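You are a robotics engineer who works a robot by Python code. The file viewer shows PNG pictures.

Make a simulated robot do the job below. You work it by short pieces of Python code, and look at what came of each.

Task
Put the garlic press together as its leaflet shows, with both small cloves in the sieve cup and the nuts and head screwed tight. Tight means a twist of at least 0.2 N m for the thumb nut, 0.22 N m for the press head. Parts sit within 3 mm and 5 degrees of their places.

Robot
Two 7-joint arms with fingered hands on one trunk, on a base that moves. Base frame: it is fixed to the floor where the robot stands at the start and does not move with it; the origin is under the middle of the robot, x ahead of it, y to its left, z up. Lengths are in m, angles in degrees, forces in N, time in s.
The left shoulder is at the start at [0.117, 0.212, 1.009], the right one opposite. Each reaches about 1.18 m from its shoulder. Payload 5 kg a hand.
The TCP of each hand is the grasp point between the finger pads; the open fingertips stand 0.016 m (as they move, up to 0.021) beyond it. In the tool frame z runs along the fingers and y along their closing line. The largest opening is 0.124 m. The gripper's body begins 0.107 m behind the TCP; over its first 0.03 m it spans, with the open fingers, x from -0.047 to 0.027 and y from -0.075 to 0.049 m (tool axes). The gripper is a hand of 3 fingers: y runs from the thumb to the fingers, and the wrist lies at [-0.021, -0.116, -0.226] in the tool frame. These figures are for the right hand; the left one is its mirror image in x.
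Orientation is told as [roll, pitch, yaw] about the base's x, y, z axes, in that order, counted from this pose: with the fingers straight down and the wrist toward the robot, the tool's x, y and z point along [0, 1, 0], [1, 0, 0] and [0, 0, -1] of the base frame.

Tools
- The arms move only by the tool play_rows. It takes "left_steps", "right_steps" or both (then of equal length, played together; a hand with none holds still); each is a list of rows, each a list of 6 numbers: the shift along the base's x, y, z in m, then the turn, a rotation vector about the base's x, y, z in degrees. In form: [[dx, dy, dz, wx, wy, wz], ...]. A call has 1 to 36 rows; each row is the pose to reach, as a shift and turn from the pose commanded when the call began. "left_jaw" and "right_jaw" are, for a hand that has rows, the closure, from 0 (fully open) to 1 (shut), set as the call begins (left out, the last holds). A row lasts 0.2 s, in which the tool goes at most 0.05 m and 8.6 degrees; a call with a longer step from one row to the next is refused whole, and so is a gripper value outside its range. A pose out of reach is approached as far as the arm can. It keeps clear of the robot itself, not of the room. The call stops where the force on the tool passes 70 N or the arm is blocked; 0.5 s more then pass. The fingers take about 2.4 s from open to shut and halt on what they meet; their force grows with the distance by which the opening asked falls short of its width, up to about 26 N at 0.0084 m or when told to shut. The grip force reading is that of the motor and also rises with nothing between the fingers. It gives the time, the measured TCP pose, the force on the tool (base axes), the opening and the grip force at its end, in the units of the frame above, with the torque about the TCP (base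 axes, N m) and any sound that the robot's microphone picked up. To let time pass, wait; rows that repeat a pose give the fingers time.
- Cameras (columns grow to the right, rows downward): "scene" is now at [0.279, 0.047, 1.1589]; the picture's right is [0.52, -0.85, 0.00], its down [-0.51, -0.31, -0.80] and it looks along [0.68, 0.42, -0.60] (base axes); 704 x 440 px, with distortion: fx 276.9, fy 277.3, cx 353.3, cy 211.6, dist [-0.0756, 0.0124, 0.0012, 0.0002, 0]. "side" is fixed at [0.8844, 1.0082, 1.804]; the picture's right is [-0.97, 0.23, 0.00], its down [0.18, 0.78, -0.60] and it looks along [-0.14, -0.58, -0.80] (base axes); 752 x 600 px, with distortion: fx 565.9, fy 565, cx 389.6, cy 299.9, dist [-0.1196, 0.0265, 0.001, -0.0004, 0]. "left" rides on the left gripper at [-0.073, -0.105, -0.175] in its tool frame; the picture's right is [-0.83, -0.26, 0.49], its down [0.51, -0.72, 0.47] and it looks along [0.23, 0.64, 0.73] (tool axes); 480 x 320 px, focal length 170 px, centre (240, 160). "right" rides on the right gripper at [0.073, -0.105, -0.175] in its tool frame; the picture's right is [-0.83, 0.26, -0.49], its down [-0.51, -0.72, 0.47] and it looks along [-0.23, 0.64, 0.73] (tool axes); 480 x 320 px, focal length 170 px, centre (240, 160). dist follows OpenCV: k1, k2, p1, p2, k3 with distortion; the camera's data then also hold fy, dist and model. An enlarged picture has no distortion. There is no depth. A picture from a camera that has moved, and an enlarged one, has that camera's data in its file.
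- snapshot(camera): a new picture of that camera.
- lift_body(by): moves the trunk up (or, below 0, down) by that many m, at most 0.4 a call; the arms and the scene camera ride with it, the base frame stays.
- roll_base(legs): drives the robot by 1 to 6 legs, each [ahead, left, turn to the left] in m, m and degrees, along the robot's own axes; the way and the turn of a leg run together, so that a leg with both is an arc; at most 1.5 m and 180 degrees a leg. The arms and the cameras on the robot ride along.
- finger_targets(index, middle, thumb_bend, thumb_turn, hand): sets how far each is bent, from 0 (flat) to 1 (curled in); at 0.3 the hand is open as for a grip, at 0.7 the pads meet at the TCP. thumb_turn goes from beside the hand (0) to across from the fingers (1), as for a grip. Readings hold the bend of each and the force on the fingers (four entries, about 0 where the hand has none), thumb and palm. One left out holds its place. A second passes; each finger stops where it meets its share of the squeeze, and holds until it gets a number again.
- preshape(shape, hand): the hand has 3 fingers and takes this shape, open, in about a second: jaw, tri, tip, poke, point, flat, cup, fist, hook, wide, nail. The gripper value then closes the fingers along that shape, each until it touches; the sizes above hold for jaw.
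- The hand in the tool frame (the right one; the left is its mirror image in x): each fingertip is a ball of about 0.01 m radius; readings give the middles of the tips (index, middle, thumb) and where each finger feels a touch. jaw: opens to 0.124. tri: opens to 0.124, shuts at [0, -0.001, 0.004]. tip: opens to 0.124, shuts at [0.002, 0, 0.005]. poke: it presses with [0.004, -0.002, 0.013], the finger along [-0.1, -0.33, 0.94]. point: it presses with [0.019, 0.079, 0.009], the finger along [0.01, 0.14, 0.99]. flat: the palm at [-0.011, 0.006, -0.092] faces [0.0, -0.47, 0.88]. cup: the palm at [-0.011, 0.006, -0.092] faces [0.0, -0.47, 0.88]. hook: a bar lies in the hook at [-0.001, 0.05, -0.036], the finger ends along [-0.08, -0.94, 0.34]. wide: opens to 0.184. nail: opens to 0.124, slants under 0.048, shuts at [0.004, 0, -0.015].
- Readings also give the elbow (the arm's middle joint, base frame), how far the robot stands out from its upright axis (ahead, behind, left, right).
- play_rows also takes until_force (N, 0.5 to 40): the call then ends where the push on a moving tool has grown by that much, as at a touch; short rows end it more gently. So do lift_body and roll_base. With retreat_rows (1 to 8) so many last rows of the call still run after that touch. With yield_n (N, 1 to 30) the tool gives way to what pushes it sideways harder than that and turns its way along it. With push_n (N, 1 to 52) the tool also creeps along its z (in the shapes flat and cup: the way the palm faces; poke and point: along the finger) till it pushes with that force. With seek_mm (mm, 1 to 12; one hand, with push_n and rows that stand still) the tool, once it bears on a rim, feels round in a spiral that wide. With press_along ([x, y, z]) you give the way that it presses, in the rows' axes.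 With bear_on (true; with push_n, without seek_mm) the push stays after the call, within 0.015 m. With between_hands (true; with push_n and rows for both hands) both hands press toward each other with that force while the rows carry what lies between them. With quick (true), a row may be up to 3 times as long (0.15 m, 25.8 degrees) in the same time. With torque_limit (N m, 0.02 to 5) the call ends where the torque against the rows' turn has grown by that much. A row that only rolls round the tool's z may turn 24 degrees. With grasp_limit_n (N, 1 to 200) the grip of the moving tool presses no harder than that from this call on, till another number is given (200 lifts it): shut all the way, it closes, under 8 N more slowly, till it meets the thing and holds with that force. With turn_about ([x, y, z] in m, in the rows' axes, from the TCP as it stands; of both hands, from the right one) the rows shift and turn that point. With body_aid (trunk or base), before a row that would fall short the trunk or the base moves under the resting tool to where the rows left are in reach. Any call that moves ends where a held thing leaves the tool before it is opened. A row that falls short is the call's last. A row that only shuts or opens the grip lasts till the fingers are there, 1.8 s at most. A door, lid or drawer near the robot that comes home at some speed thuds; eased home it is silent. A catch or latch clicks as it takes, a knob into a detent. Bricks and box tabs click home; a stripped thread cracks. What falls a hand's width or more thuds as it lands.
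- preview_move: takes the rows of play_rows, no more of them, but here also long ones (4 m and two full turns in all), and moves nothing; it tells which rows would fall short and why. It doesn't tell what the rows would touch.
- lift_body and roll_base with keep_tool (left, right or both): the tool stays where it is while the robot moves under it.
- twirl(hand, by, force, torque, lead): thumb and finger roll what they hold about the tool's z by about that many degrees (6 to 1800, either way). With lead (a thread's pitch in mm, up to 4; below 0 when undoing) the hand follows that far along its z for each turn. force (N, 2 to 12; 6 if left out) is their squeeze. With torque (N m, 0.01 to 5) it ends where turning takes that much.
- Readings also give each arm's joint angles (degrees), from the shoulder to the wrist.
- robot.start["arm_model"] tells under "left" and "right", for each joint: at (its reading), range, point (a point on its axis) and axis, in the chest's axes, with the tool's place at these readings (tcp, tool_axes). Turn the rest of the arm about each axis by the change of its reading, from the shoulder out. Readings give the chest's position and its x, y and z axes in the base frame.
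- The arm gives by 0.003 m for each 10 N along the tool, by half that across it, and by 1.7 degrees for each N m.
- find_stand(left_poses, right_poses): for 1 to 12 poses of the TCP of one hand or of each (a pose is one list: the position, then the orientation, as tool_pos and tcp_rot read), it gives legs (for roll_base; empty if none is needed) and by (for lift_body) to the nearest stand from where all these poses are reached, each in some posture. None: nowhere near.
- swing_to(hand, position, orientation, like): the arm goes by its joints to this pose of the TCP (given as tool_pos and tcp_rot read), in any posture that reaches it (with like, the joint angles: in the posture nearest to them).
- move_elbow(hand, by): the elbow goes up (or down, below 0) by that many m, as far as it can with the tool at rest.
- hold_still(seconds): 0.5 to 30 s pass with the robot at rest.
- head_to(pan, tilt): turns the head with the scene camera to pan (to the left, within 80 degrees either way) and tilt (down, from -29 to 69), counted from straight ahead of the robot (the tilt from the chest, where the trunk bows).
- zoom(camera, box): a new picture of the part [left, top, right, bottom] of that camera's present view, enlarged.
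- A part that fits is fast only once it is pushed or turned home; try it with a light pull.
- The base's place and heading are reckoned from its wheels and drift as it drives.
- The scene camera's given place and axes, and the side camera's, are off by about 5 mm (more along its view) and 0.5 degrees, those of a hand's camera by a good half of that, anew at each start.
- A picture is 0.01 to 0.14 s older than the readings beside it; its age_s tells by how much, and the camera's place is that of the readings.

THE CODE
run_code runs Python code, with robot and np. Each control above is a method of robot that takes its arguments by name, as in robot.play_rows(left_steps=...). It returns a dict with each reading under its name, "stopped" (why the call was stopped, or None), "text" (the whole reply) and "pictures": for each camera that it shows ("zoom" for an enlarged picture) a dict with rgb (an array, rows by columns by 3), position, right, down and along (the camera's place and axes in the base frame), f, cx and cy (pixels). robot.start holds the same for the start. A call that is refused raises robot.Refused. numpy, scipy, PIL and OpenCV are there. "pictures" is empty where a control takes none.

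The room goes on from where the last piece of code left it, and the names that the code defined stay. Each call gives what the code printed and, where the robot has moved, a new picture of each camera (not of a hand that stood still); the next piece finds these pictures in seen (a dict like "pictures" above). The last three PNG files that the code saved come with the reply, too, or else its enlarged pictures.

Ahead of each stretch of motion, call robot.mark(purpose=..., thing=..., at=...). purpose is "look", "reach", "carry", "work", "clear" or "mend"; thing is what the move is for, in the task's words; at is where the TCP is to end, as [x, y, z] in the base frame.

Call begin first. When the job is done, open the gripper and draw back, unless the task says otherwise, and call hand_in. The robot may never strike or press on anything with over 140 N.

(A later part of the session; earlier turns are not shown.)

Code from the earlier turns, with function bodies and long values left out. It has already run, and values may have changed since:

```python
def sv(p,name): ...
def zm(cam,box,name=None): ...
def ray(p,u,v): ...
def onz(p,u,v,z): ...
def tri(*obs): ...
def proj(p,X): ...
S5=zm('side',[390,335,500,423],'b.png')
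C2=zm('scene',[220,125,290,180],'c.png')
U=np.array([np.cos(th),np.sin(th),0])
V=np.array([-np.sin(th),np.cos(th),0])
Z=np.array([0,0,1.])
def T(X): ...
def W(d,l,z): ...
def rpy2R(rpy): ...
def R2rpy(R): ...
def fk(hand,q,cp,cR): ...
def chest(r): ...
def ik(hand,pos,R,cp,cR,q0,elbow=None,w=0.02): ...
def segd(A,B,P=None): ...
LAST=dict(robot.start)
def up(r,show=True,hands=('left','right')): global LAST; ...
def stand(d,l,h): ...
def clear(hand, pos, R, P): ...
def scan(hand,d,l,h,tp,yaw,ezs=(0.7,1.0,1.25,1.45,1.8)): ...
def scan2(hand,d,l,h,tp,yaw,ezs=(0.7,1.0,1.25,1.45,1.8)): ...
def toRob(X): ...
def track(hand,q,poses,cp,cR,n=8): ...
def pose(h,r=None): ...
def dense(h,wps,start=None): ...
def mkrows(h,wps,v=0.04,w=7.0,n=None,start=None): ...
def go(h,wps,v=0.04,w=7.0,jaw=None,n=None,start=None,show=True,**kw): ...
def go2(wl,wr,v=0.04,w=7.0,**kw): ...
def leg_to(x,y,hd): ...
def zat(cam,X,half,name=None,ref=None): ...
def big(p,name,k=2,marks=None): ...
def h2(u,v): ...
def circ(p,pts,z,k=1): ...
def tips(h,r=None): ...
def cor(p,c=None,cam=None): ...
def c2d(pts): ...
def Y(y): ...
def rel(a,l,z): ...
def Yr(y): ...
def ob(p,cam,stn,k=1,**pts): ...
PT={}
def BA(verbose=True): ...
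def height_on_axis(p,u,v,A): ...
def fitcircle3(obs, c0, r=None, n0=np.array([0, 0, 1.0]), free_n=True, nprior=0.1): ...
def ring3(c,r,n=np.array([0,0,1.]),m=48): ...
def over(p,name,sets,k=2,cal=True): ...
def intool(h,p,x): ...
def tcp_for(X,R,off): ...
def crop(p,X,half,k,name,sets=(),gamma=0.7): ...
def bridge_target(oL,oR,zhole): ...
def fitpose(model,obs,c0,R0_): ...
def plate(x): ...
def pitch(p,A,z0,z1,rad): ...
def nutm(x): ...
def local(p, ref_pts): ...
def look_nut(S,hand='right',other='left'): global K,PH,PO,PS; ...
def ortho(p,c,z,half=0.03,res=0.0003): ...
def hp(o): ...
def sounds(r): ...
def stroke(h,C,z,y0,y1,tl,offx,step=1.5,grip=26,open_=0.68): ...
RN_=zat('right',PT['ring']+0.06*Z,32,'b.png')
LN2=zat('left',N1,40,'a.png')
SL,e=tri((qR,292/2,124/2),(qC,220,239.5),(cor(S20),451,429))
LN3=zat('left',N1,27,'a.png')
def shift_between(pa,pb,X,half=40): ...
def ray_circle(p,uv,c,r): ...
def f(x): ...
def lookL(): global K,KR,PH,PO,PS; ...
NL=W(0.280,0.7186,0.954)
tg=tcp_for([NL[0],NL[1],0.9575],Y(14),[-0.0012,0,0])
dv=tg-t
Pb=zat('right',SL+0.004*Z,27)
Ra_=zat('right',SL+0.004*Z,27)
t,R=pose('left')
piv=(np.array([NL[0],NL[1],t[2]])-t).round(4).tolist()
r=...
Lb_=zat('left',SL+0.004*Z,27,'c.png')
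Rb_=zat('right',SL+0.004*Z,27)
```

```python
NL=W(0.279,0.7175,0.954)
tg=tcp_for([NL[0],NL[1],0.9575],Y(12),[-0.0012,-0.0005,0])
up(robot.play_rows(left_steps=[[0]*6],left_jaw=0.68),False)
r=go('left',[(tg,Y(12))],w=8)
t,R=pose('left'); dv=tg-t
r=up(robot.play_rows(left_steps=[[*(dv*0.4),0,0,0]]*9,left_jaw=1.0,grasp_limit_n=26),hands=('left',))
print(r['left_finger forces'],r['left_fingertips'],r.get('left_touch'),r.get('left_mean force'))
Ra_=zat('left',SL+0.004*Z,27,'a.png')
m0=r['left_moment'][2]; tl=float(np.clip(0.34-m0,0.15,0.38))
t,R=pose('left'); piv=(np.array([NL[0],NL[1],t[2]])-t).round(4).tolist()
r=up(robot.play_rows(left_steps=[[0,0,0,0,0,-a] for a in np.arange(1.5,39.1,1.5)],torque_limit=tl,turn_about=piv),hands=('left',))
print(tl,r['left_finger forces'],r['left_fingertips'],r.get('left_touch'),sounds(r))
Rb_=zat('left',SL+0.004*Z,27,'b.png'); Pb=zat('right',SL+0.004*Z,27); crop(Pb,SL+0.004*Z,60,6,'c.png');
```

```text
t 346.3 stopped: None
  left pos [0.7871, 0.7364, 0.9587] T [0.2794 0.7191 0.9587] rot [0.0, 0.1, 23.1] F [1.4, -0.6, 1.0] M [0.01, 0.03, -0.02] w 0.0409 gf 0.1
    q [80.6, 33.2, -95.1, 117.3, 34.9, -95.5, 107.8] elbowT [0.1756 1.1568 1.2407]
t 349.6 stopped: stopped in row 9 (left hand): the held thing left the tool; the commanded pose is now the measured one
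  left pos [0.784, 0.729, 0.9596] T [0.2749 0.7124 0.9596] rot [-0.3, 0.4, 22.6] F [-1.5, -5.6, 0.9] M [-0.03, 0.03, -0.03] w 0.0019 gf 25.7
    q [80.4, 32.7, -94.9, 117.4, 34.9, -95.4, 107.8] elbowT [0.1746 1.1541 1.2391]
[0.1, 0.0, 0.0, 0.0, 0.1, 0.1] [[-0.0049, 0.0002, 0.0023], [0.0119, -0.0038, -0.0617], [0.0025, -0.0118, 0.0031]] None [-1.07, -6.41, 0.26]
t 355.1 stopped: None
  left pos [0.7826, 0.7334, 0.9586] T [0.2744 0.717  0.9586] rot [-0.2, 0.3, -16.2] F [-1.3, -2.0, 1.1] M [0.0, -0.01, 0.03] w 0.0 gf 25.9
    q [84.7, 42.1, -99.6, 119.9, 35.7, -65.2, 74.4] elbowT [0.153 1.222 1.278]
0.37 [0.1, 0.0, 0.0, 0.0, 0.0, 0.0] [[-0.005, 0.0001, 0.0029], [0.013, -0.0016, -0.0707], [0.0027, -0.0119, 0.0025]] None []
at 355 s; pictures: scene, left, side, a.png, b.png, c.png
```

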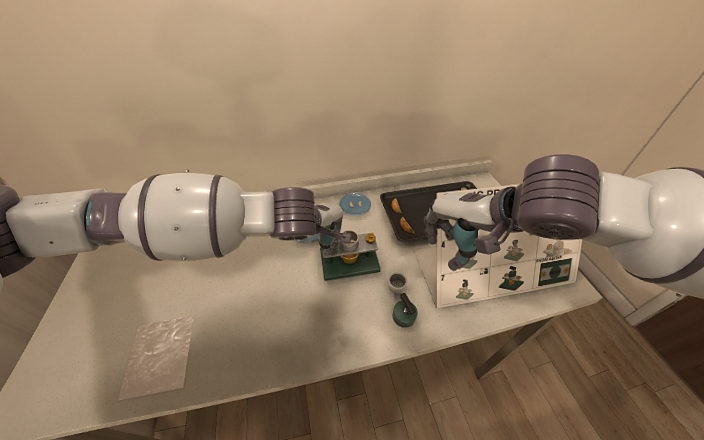

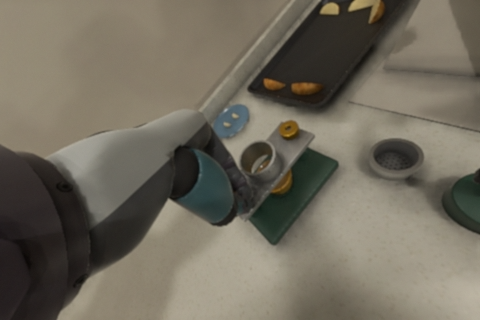

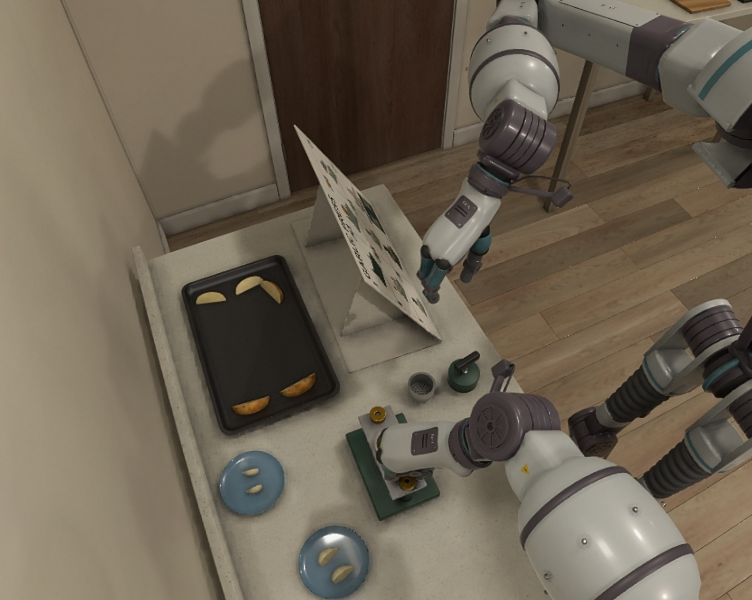

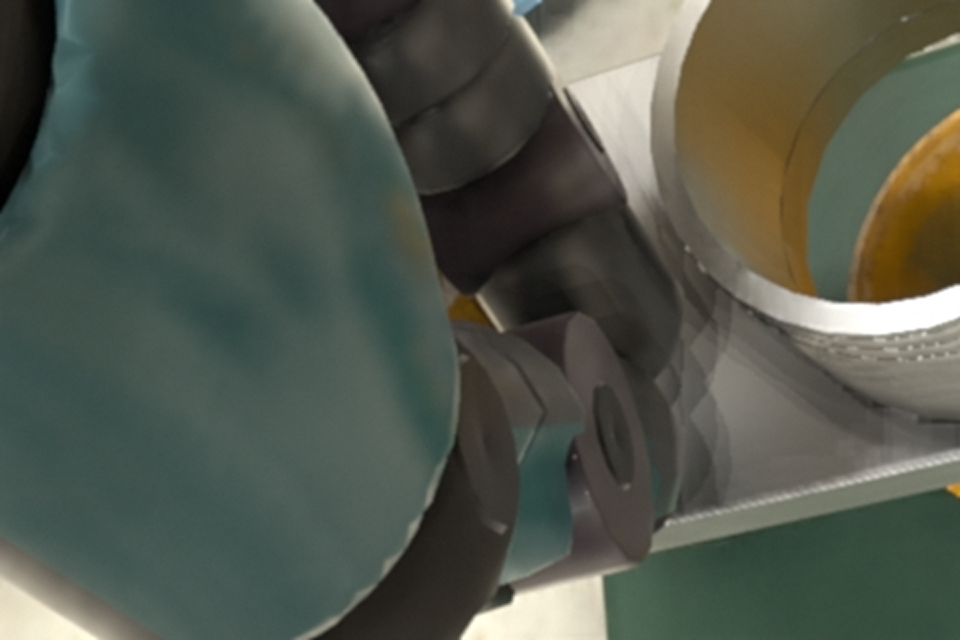

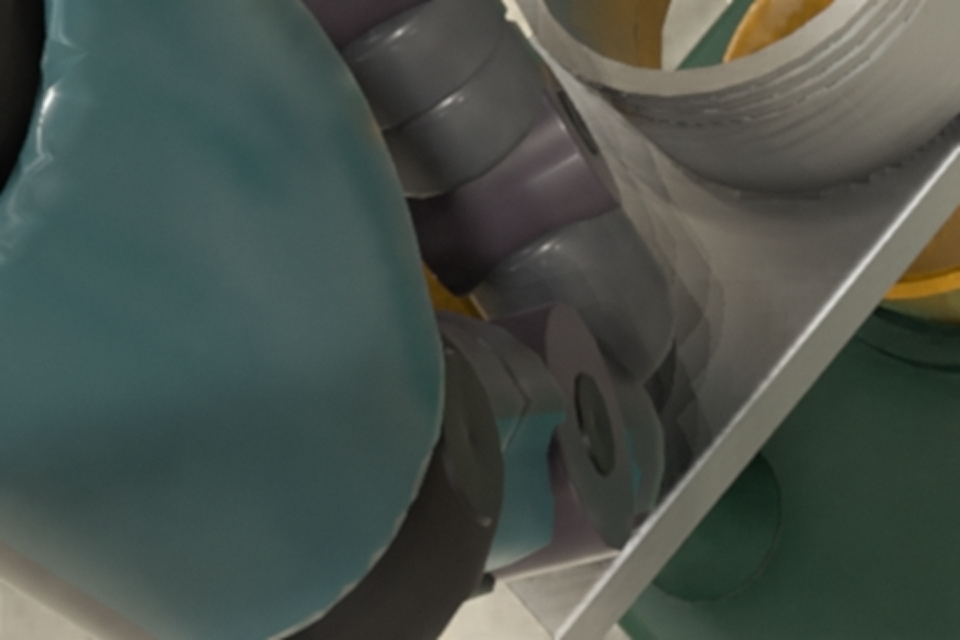

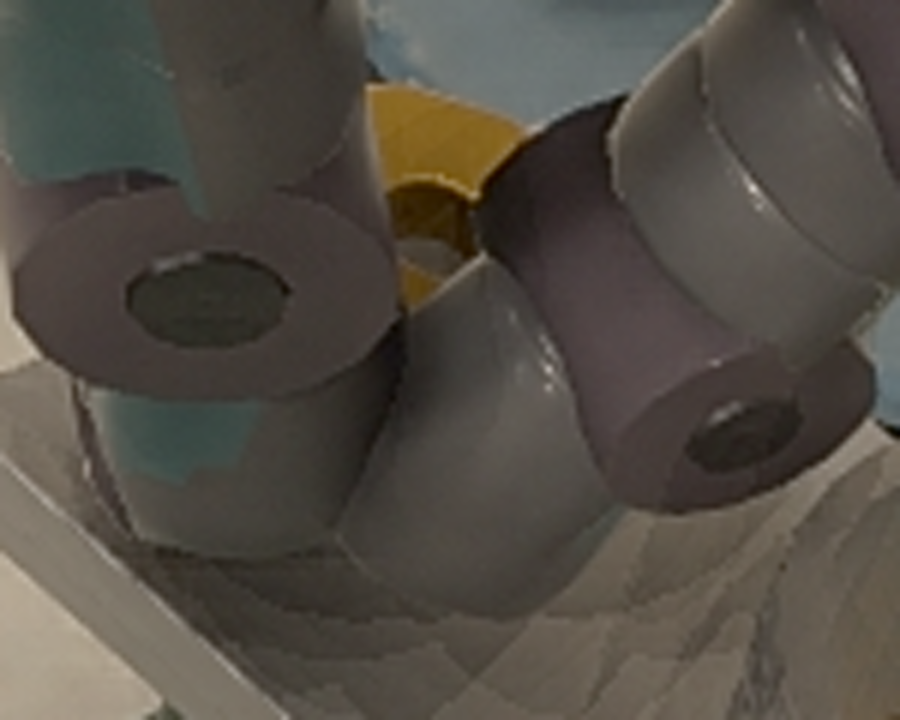

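```python
robot.mark(purpose='mend',thing='second thumb nut',at=list(W(0.274,0.73,0.985)))
t,R=pose('left')
r=go('left',[(t+0.027*Z,R)],v=0.012)
r=go('left',[(t+0.028*Z+0.012*V,Y(10))],w=8,jaw=0.64)
Pc=PT['ring']+0.06*Z+0.012*V
Ra=zat('right',Pc,32,'a.png'); Sa=zat('side',Pc,55,'b.png'); La=zat('left',W(0.275,0.70,0.955),50,'c.png'); Ca=zat('scene',Pc,37)
```

```text
t 356.1 stopped: None
  left pos [0.7836, 0.7346, 0.9853] T [0.2756 0.718  0.9853] rot [-0.2, 0.2, -16.2] F [0.3, -0.1, 0.0] M [0.04, -0.03, -0.03] w 0.0 gf 26.5
    q [86.8, 42.6, -99.0, 121.1, 38.5, -66.1, 73.8] elbowT [0.1517 1.2223 1.2933]
t 357.8 stopped: None
  left pos [0.7806, 0.7443, 0.9869] T [0.2746 0.7281 0.9869] rot [0.1, 0.3, 21.3] F [0.5, -0.5, 0.0] M [0.01, 0.02, 0.0] w 0.0439 gf 0.0
    q [83.1, 35.2, -94.6, 120.5, 37.2, -95.7, 106.3] elbowT [0.1695 1.1683 1.2666]
at 358 s; pictures: scene, left, side, a.png, b.png, c.png
```

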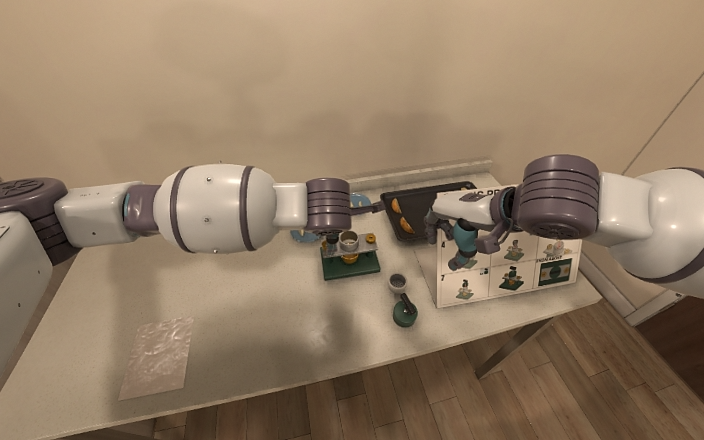

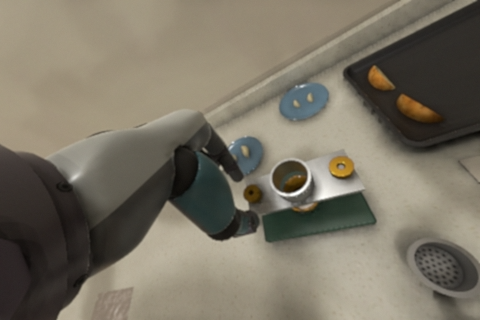

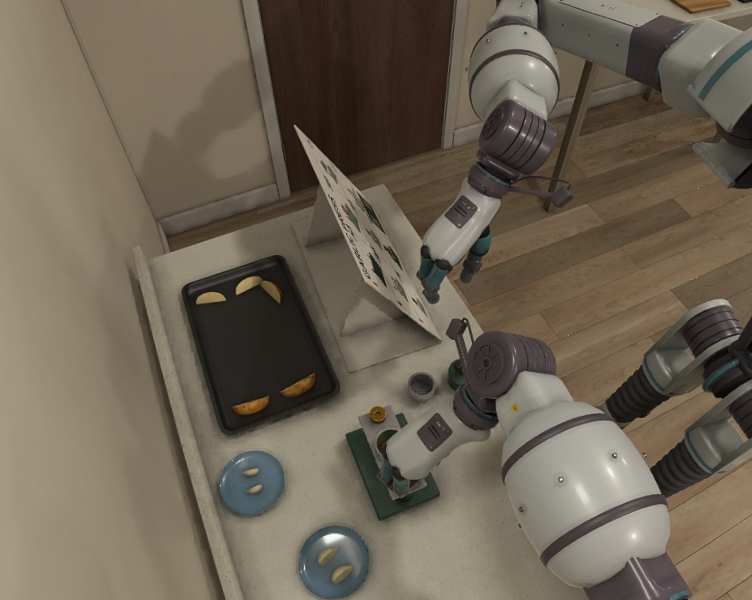

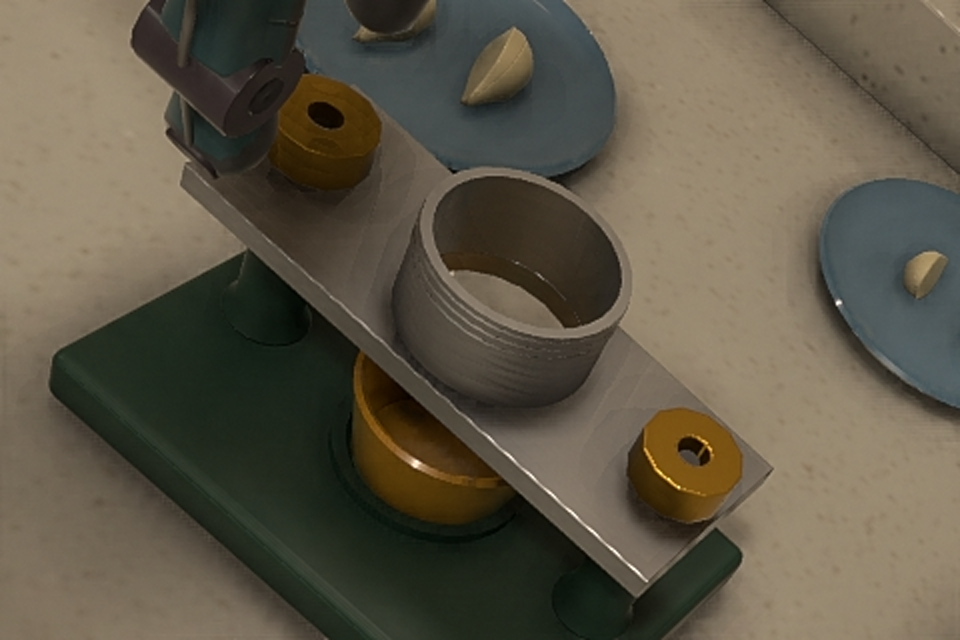

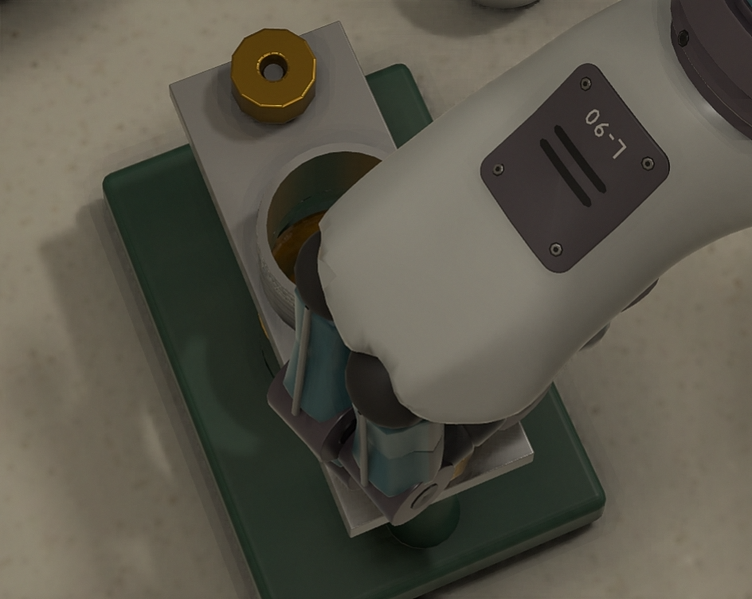

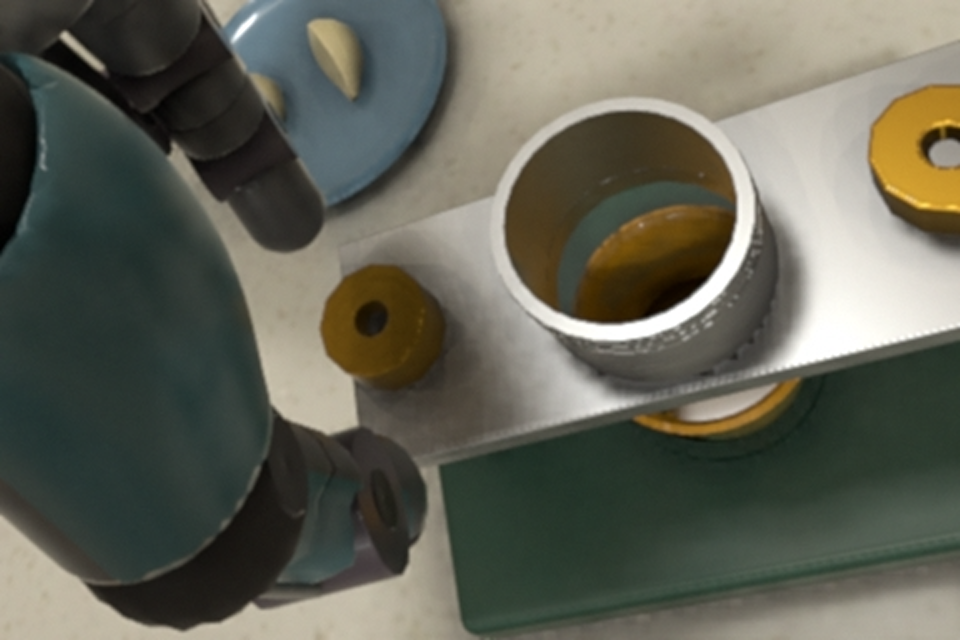

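```python
qr=cor(Ra); qr['cx']+=3.08; qr['cy']+=0.35
NLs=onz(qr,325/2,114/2,0.954); NRs=onz(cor(Sa),273,67,0.954); print('static',T(NLs),T(NRs),T(onz(qr,694/2,450/2,0.954)))
print('tip',proj(cor(La),tips('left'))*2,c2d([(325,210),(318,235),(303,248),(284,251),(264,245),(250,232),(319,190)]))
Xa=onz(cor(La),371/2,317/2,0.954); ct,_=c2d([(325,210),(318,235),(303,248),(284,251),(264,245),(250,232),(319,190)])
q,d=local(La,[(tips('left')[0],ct/2)]); Xb=onz(q,371/2,317/2,0.954); print('hand cam',T(Xa),'tip-relative',T(Xb))
tg=tcp_for([Xb[0],Xb[1],0.9562],Y(10),[-0.001,-0.0008,0]); print(T(tg))
r=go('left',[(tg+0.016*Z,Y(10)),(tg,Y(10))],v=0.005,until_force=4)
print(r['left_fingertips'],r.get('left_touch'))
La=zat('left',pose('left')[0],36,'c.png'); Ra=zat('right',NLs,27); crop(Ra,NLs,80,5,'a.png');
print(proj(cor(La),tips('left'))*2)
```

```text
static [0.2869 0.7275 0.954 ] [0.2819 0.6078 0.954 ] [0.2823 0.6075 0.954 ]
tip [[293.925  191.3068]
 [ 82.4791 248.6469]
 [378.183  465.691 ]] (array([285.1173, 211.4414]), np.float64(40.15543632269291))
hand cam [0.2846 0.7306 0.954 ] tip-relative [0.2886 0.7276 0.954 ]
[0.2893 0.7287 0.9562]
t 360.3 stopped: None
  left pos [0.7927, 0.7484, 0.9555] T [0.2873 0.7298 0.9555] rot [0.0, -0.3, 21.1] F [-0.4, 0.4, -0.3] M [0.0, 0.03, 0.0] w 0.0439 gf 0.1
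    q [81.4, 34.9, -96.4, 117.4, 34.3, -92.5, 105.9] elbowT [0.1689 1.1676 1.2504]
[[-0.0011, 0.0317, 0.0053], [0.0139, -0.0045, -0.0573], [-0.0004, -0.0335, 0.0038]] None
[[485.9049 142.5797]
 [189.3499 227.5986]
 [602.6115 527.2951]]
at 360 s; pictures: scene, left, side, c.png, a.png
```

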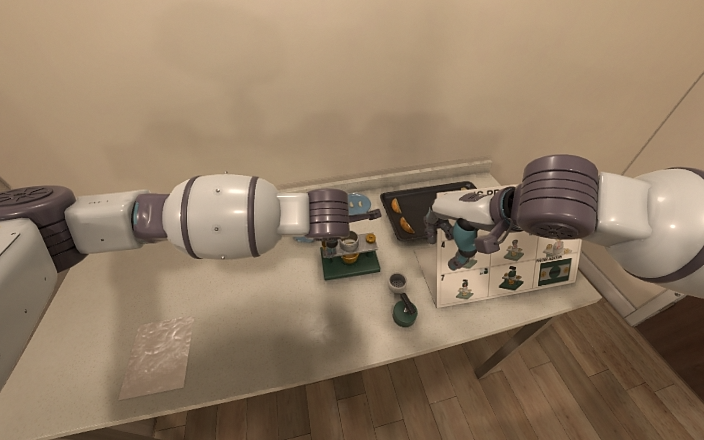

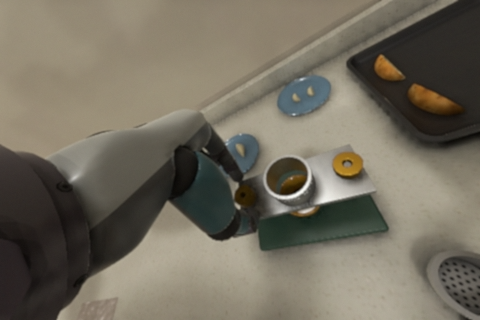

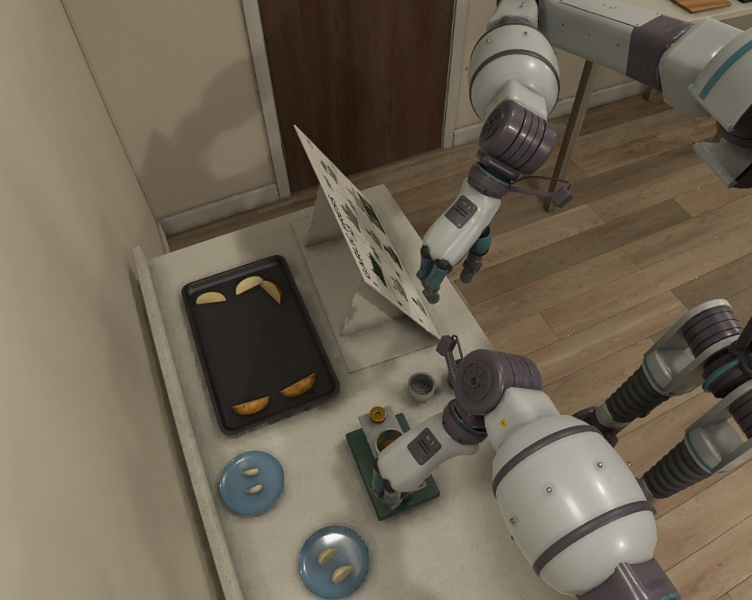

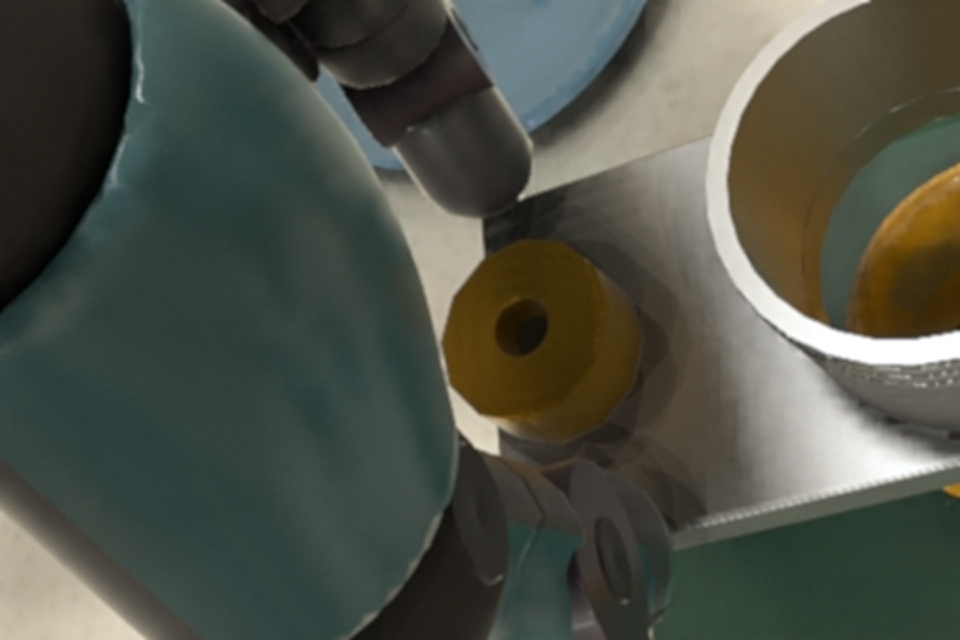

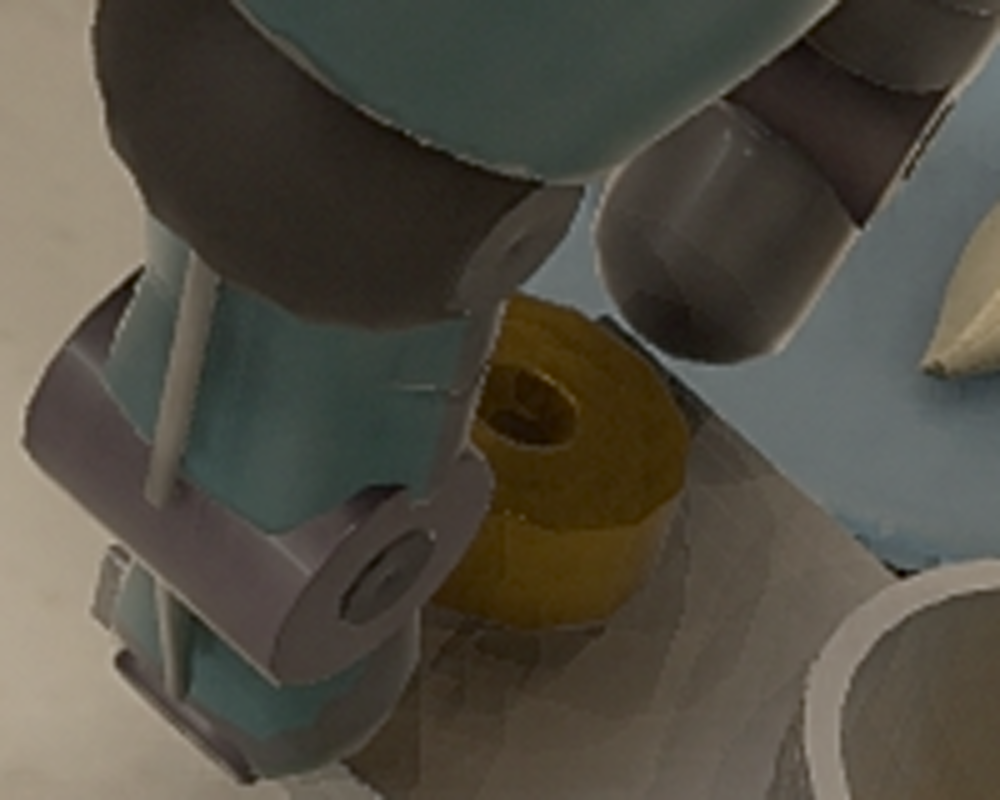

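```python
t,R=pose('left')
def tool_at(p,u,v,zt,h='left'):
    t,R=pose(h,p['st']); o,d=ray(cor(p),u,v); o=R.T@(o-t); d=R.T@d; return o+d*(zt-o[2])/d[2]
print('nut now',tool_at(La,521/2,326/2,0.0015))
ct,rr_=c2d([(533,160),(527,190),(507,211),(478,217),(450,211),(432,196),(526,133)]); print(ct,rr_,'index now',tool_at(La,*(ct/2),0.005))
ct,rr_=c2d([(502,160),(496,188),(477,207),(450,213),(423,207),(407,194),(495,135)]); print(ct,rr_,'index at pickup',tool_at(LN2,*(ct/2),0.005),'nut then',tool_at(LN2,505/2,311/2,0.0017),tool_at(LN3,521/2,279/2,0.0019))
print('nut in the slipping stroke',tool_at(Lb_,517/2,301/2,0.0045), 'after twirl',)
print('static',R.T@(NLs-t))
```

```text
nut now [ 0.0011 -0.0027  0.0015]
[477.4899 161.9522] 56.33015206600829 index now [0.0011 0.029  0.005 ]
[449.4062 161.3382] 52.89519910874293 index at pickup [0.0011 0.0309 0.005 ] nut then [-0.0015 -0.0025  0.0017] [-0.0006  0.0009  0.0019]
nut in the slipping stroke [-0.0009 -0.0003  0.0045] after twirl
static [-0.0021 -0.0007  0.0015]
at 360 s; pictures: none, as the robot has not moved
```

```python
dv=R@np.array([0,-0.0012,0])+0.0003*Z
r=up(robot.play_rows(left_steps=[[*dv,0,0,0]]*8,left_jaw=1.0,grasp_limit_n=22),hands=('left',))
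print(r['left_finger forces'],r['left_fingertips'],r.get('left_touch'),r.get('left_mean force'))
La=zat('left',pose('left')[0],27,'c.png')
```

```text
t 362.4 stopped: None
  left pos [0.7917, 0.7486, 0.9566] T [0.2863 0.7302 0.9566] rot [0.1, -0.3, 21.3] F [-2.1, 2.3, 0.9] M [0.02, -0.04, 0.09] w 0.0219 gf 21.6
    q [81.3, 34.9, -96.3, 117.5, 34.3, -92.8, 106.2] elbowT [0.1689 1.1676 1.2504]
[19.3, 0.0, 0.0, 0.0, 19.7, 0.0] [[-0.0028, 0.0182, 0.0049], [0.0116, -0.0038, -0.0682], [-0.0005, -0.0208, 0.0037]] [[-0.0042, 0.0109, 0.0053], None, [0.0, -0.0138, 0.0033]] [-0.79, 0.7, 0.66]
at 362 s; pictures: scene, left, side, c.png
```

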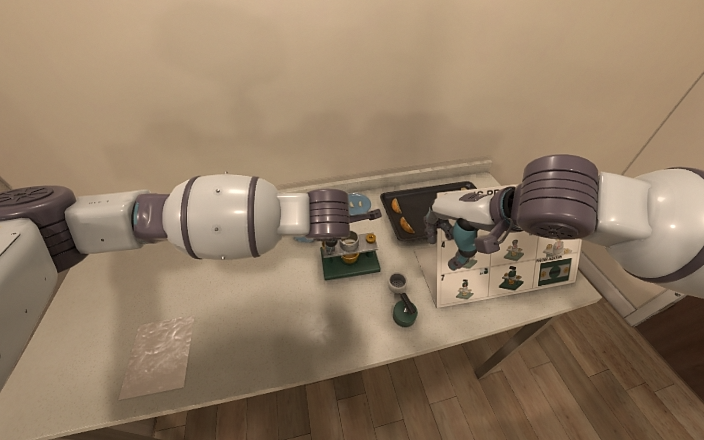

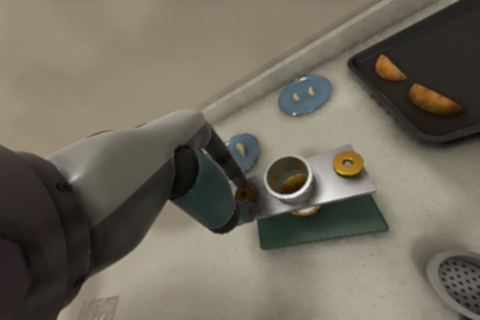

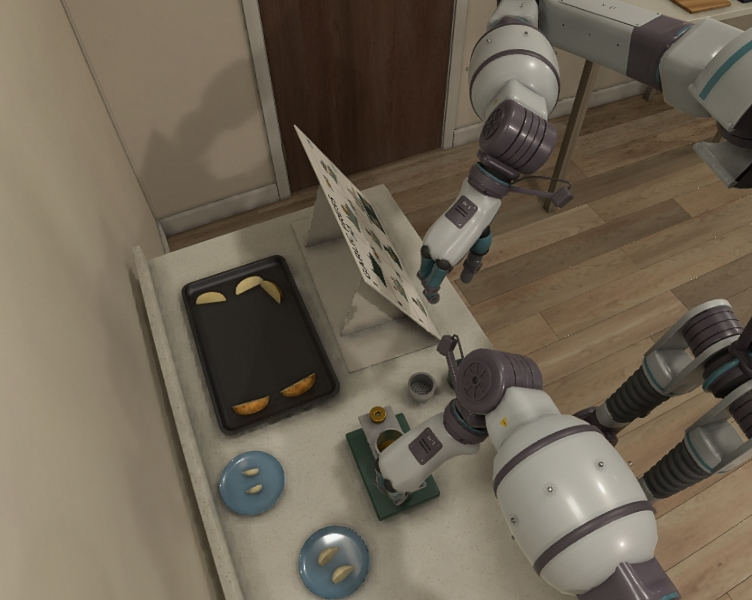

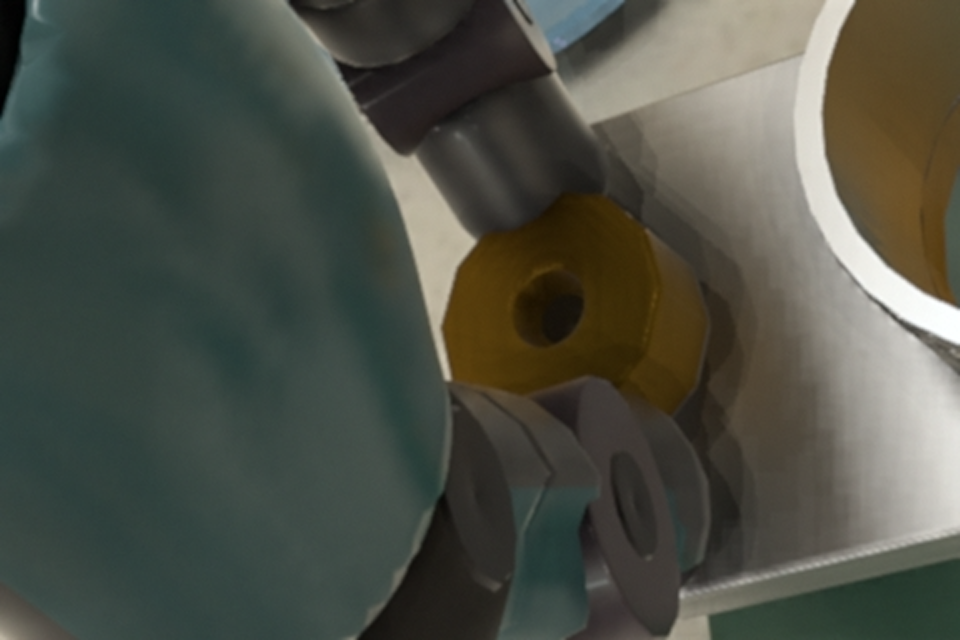

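```python
robot.mark(purpose='work',thing='second thumb nut',at=list(LAST['left_tool_pos']))
t,R=pose('left'); piv=(R@np.array([-0.001,-0.0012,0])).round(4).tolist()
r=up(robot.play_rows(left_steps=[[0,0,0,0,0,-a] for a in np.arange(1.2,36.1,1.2)],torque_limit=0.25,turn_about=piv),hands=('left',))
print(r['left_finger forces'],r['left_fingertips'],r.get('left_touch'),sounds(r))
Lb=zat('left',pose('left')[0],27,'c.png'); Rb=zat('right',NLs,27); crop(Rb,NLs,80,5,'a.png');
```

```text
t 368.1 stopped: stopped in row 15 (left hand): the torque grew by the amount asked; the commanded pose is now the measured one
  left pos [0.7919, 0.7485, 0.9568] T [0.2865 0.73   0.9568] rot [0.2, -0.5, 5.6] F [-1.2, 0.2, -0.3] M [0.02, -0.04, 0.3] w 0.0214 gf 22.2
    q [83.3, 38.9, -98.3, 119.5, 32.7, -81.0, 93.5] elbowT [0.1587 1.1957 1.263 ]
[21.4, 0.1, 0.0, 0.1, 20.3, 0.1] [[-0.002, 0.0192, 0.0048], [0.0128, -0.0032, -0.0708], [-0.0005, -0.0208, 0.0037]] [[-0.0046, 0.0129, 0.0056], None, [-0.001, -0.0146, 0.0026]] []
at 368 s; pictures: scene, left, side, c.png, a.png
```

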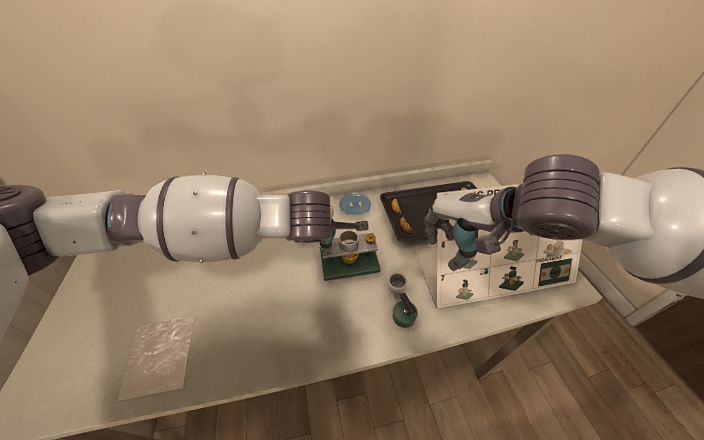

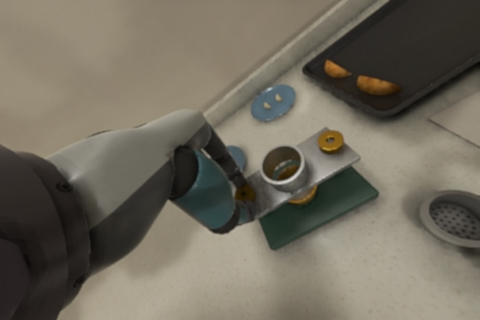

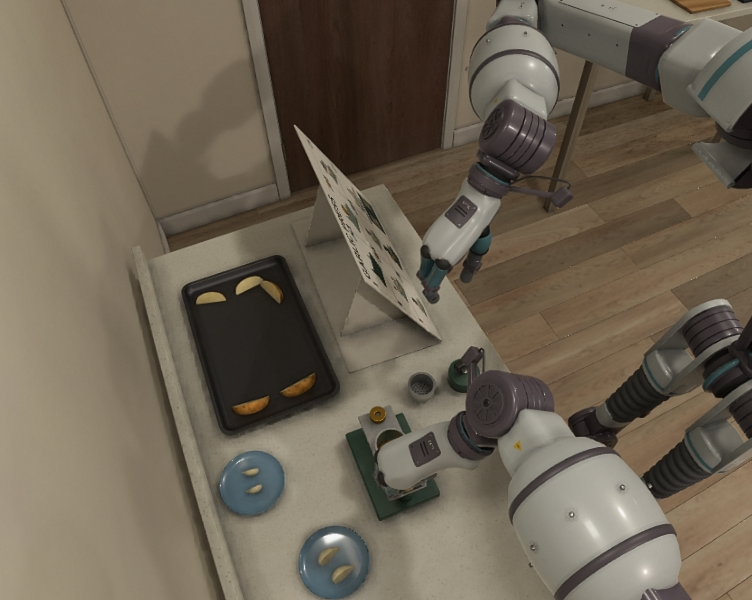

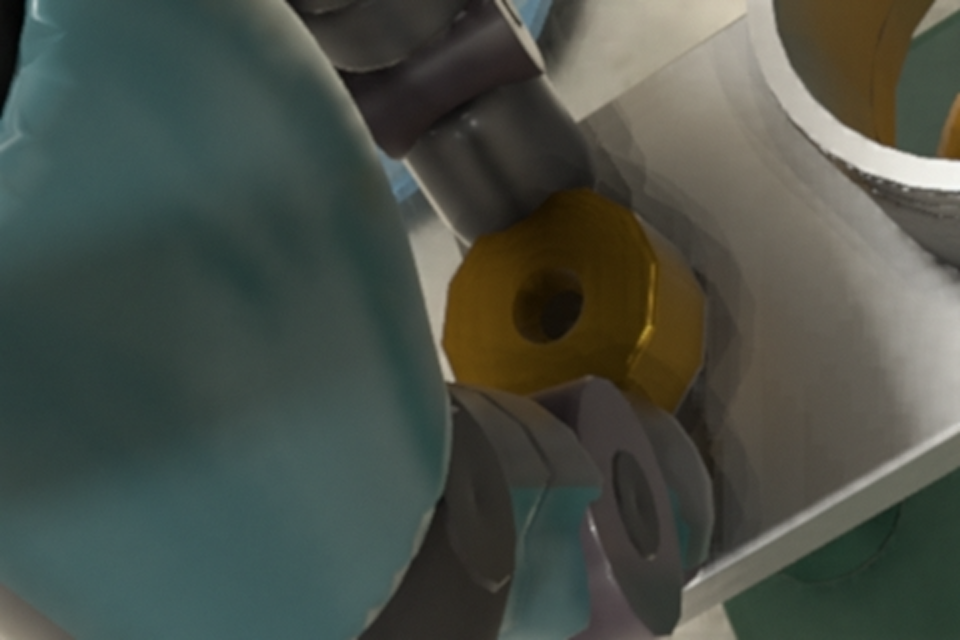

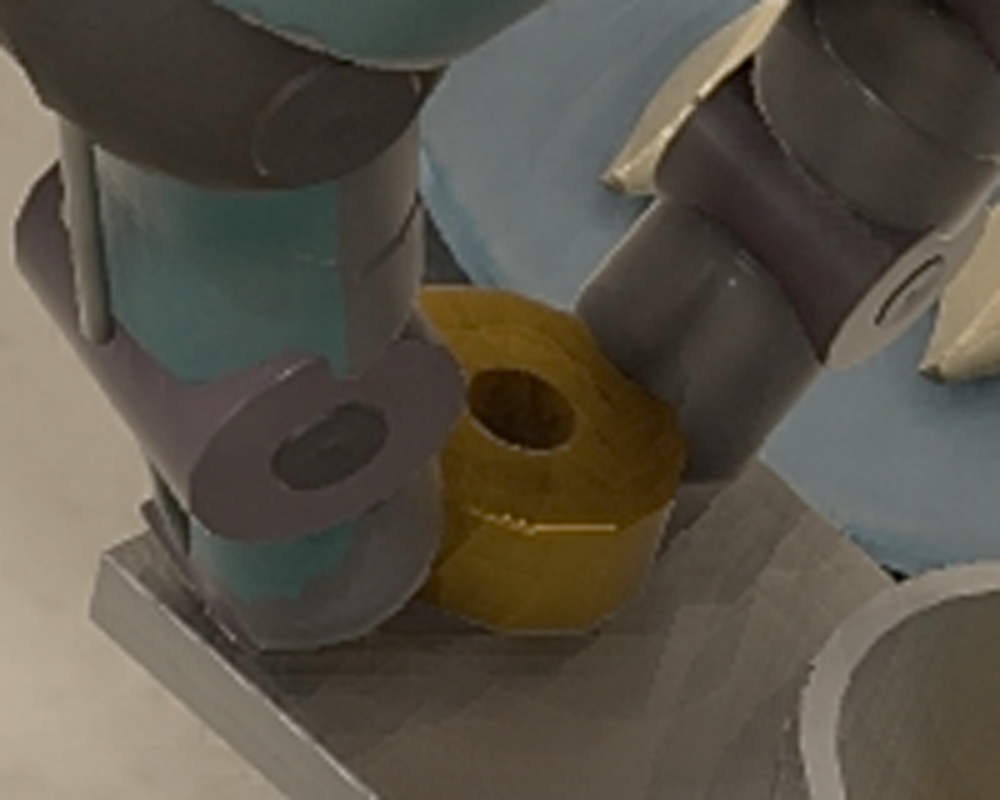

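```python
robot.mark(purpose='clear',thing='second thumb nut',at=list(np.array(LAST['left_tool_pos'])+0.05*Z))
r=up(robot.play_rows(left_steps=[[0]*6]*2,left_jaw=0.62),hands=('left',))
Ph=W(0.13,0.565,0.895)
Rh=zat('right',Ph,36,'a.png'); Sh=zat('side',Ph,50,'b.png'); Ch=zat('scene',Ph,37,'c.png')
```

```text
t 370.0 stopped: None
  left pos [0.7921, 0.7487, 0.9568] T [0.2867 0.7302 0.9568] rot [0.2, -0.4, 5.0] F [0.3, -0.3, -0.6] M [-0.01, -0.01, -0.03] w 0.0494 gf 0.1
    q [83.3, 39.0, -98.4, 119.5, 32.8, -80.5, 93.0] elbowT [0.1625 1.1988 1.2662]
at 370 s; pictures: scene, left, side, a.png, b.png, c.png
```

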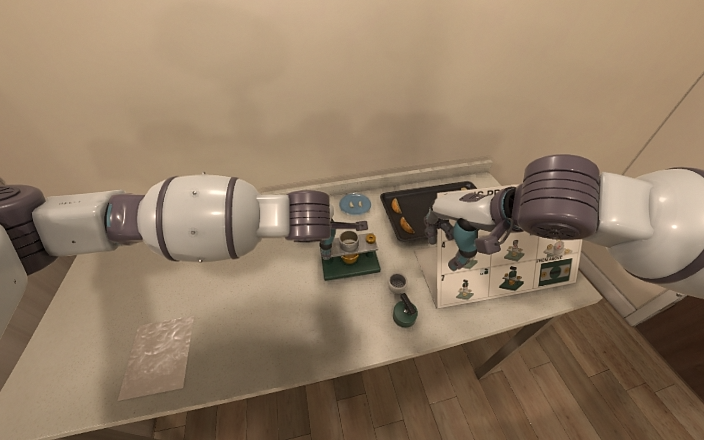

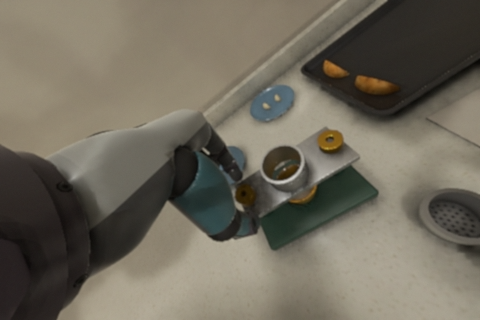

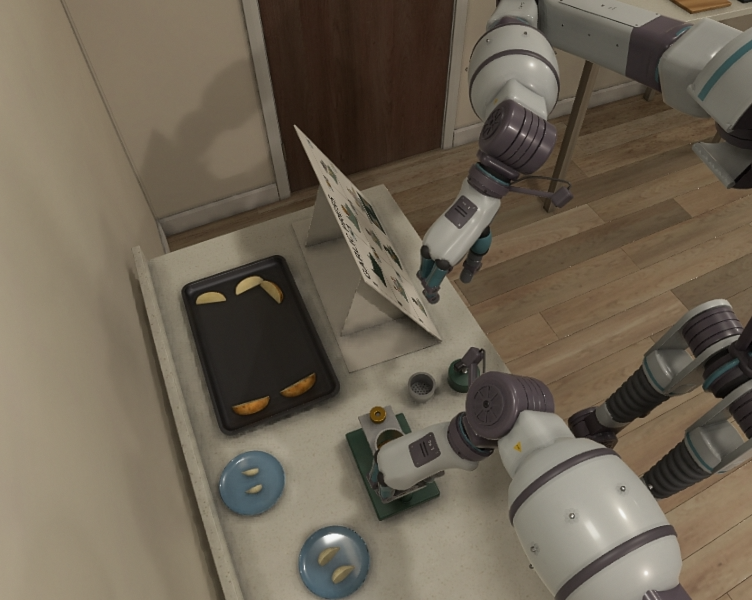

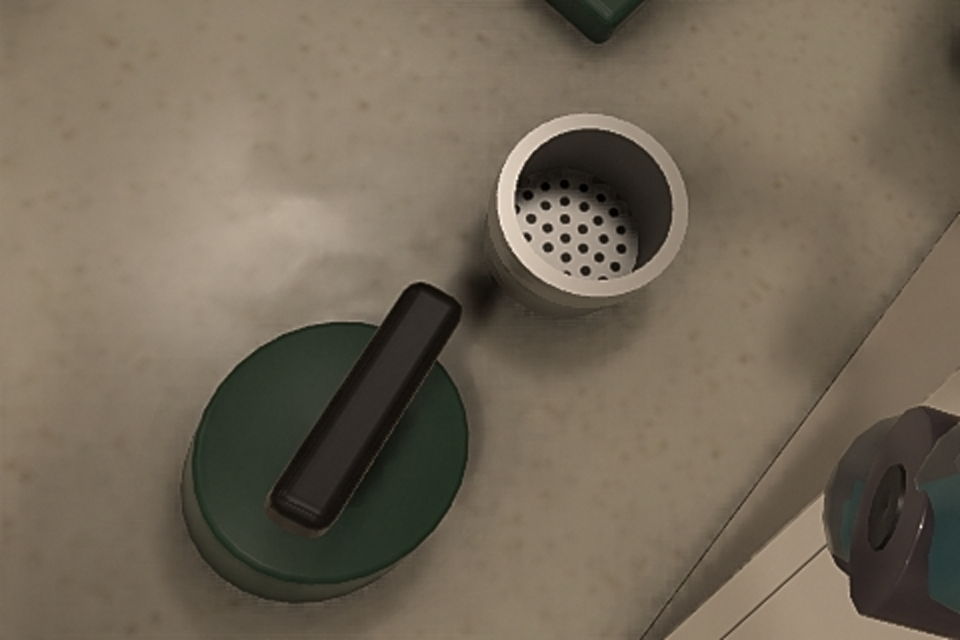

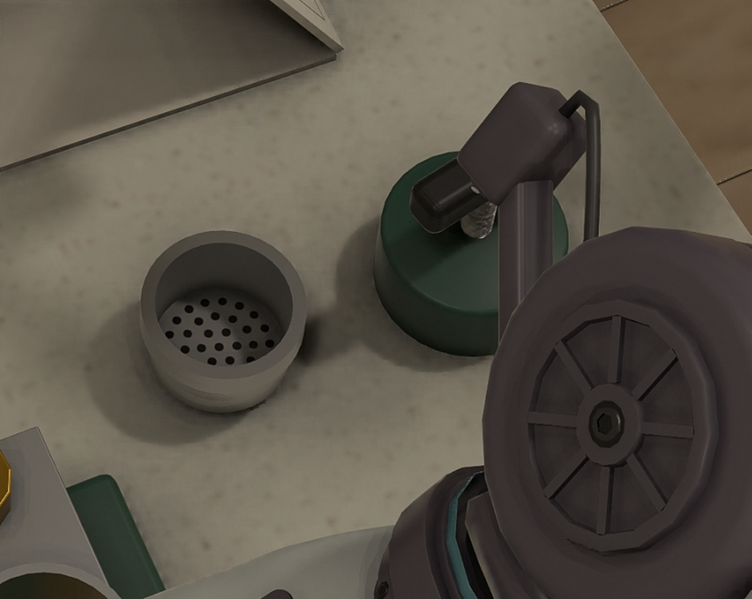

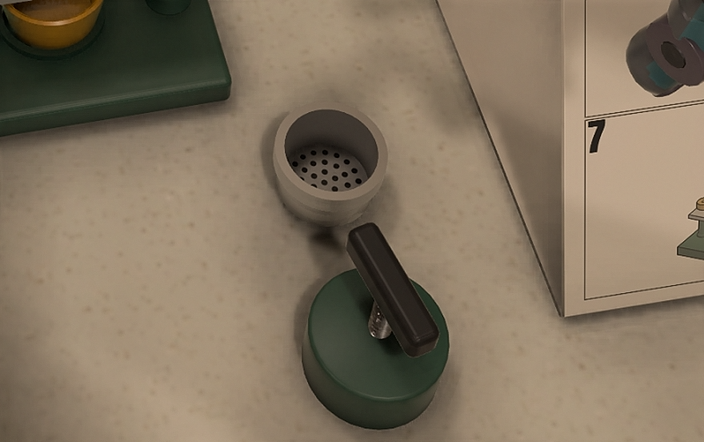

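```python
Rh['cx']+=3.08*Rh['f']/RN_['f']
c,n,r_,e=fitcircle3([(Sh,[(141,310),(165,252),(222,230),(282,250),(306,305),(283,360),(225,379),(165,360)],1),(Ch,[(273,152),(292,113),(332,101),(370,118),(388,155),(368,190),(328,200),(290,185)],1),
 (Rh,[(497,190),(525,135),(590,113),(660,145),(689,215),(665,272),(600,296),(530,268)],2)],PT['sieve'],nprior=0.001); print('sieve rim',T(c),r_,e); SV=c
c2,n,r2,e=fitcircle3([(C2,[(407,255),(430,272),(480,277),(525,265),(548,243)],1),(Sh,[(165,388),(195,407),(228,412),(262,402),(285,378)],1)],SV-0.03*Z,nprior=0.001); print('sieve foot',T(c2),r2,e)
print('collar lower edge',[ray_circle(C2,uv,SV-h*Z,r_) for h in(0.008,0.009,0.01) for uv in[(470,219)]], proj(cor(C2),SV),proj(cor(C2),[SV-0.0254*U-h*Z for h in(0,0.008,0.01)]))
c,n,r_,e=fitcircle3([(S5,[(397,240),(425,180),(470,160),(575,185),(610,255),(580,315),(505,342),(430,312)],1),(Ch,[(308,325),(325,283),(415,283),(449,338),(425,385),(378,399),(330,378)],1),
 (Rh,[(193,450),(235,365),(340,322),(440,365),(468,440),(420,540),(310,583),(220,545)],2)],W(0.09,0.555,0.89),nprior=0.001); print('cap top',T(c),r_,e); HD=c
c2,n,r2,e=fitcircle3([(S5,[(388,300),(420,365),(500,392),(570,365),(600,320)],1),(Ch,[(303,365),(325,412),(375,429),(420,415)],1)],HD-0.03*Z,nprior=0.001); print('cap foot',T(c2),r2,e)
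Ha,e1=tri((cor(Rh),432/2,298/2),(cor(Ch),364,228),(cor(S5),452,208)); Hb,e2=tri((cor(Rh),303/2,505/2),(cor(Ch),422,338),(cor(S5),592,122)); print('handle',T(Ha),T(Hb),e1,e2)
cp,cR=chest(LAST)
for yaw in(-30,-45,-60):
    track('right',np.array(LAST['right_joint angles']),[(SV+0.1*Z,Y(yaw)),(SV,Y(yaw)),(W(0.285,0.668,0.98),Y(yaw+15))],cp,cR,n=4)
```

```text
sieve rim [0.1743 0.5606 0.8901] 0.025703169492222084 0.6101027079552797
sieve foot [0.1739 0.559  0.8586] 0.022255525413362065 0.7567730516738135
collar lower edge [np.float64(0.008749250738578674), np.float64(0.006396669673817492), np.float64(0.004044152666221358)] [[454.4981 150.8872]] [[404.8665 182.0833]
 [410.2212 207.0652]
 [411.5476 213.2533]]
cap top [0.0899 0.5688 0.887 ] 0.02904354489494954 0.5911688741583044
cap foot [0.0899 0.5689 0.8588] 0.029566914189008156 0.7035655002596054
handle [0.1134 0.5729 0.9325] [0.0662 0.5649 0.9302] [0.0005, 0.0002, 0.0003] [0.0007, 0.0014, 0.0009]
  right [0.1743 0.5606 0.9901] q [  61.   49.  -74.  134.   27. -102.   94.] E [-0.12  0.2   1.18] err 0.000 clear 0.049
  right [0.1743 0.5606 0.8901] q [ 55.  48. -79. 127.  17. -94.  96.] E [-0.14  0.21  1.14] err 0.000 clear 0.042
  right [0.285 0.668 0.98 ] q [ 67.  34. -76. 118.  28. -92.  81.] E [-0.02  0.28  1.16] err 0.000 clear 0.071
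  right [0.1743 0.5606 0.9901] q [  61.   44.  -73.  132.   28. -113.  106.] E [-0.09  0.22  1.16] err 0.000 clear 0.049
  right [0.1743 0.5606 0.8901] q [  55.   44.  -78.  125.   19. -105.  108.] E [-0.12  0.23  1.13] err 0.000 clear 0.042
  right [0.285 0.668 0.98 ] q [  67.   30.  -76.  116.   27. -103.   93.] E [-0.    0.31  1.15] err 0.000 clear 0.071
  right [0.1743 0.5606 0.9901] q [  78.   42.  -90.  129.   42. -115.  131.] E [-0.03  0.23  1.24] err 0.000 clear 0.049
  right [0.1743 0.5606 0.8901] q [  72.   41.  -96.  122.   34. -108.  133.] E [-0.04  0.24  1.2 ] err 0.000 clear 0.042
  right [0.285 0.668 0.98 ] q [  81.   28.  -92.  113.   40. -105.  117.] E [0.05 0.32 1.24] err 0.000 clear 0.071
at 370 s; pictures: none, as the robot has not moved
```

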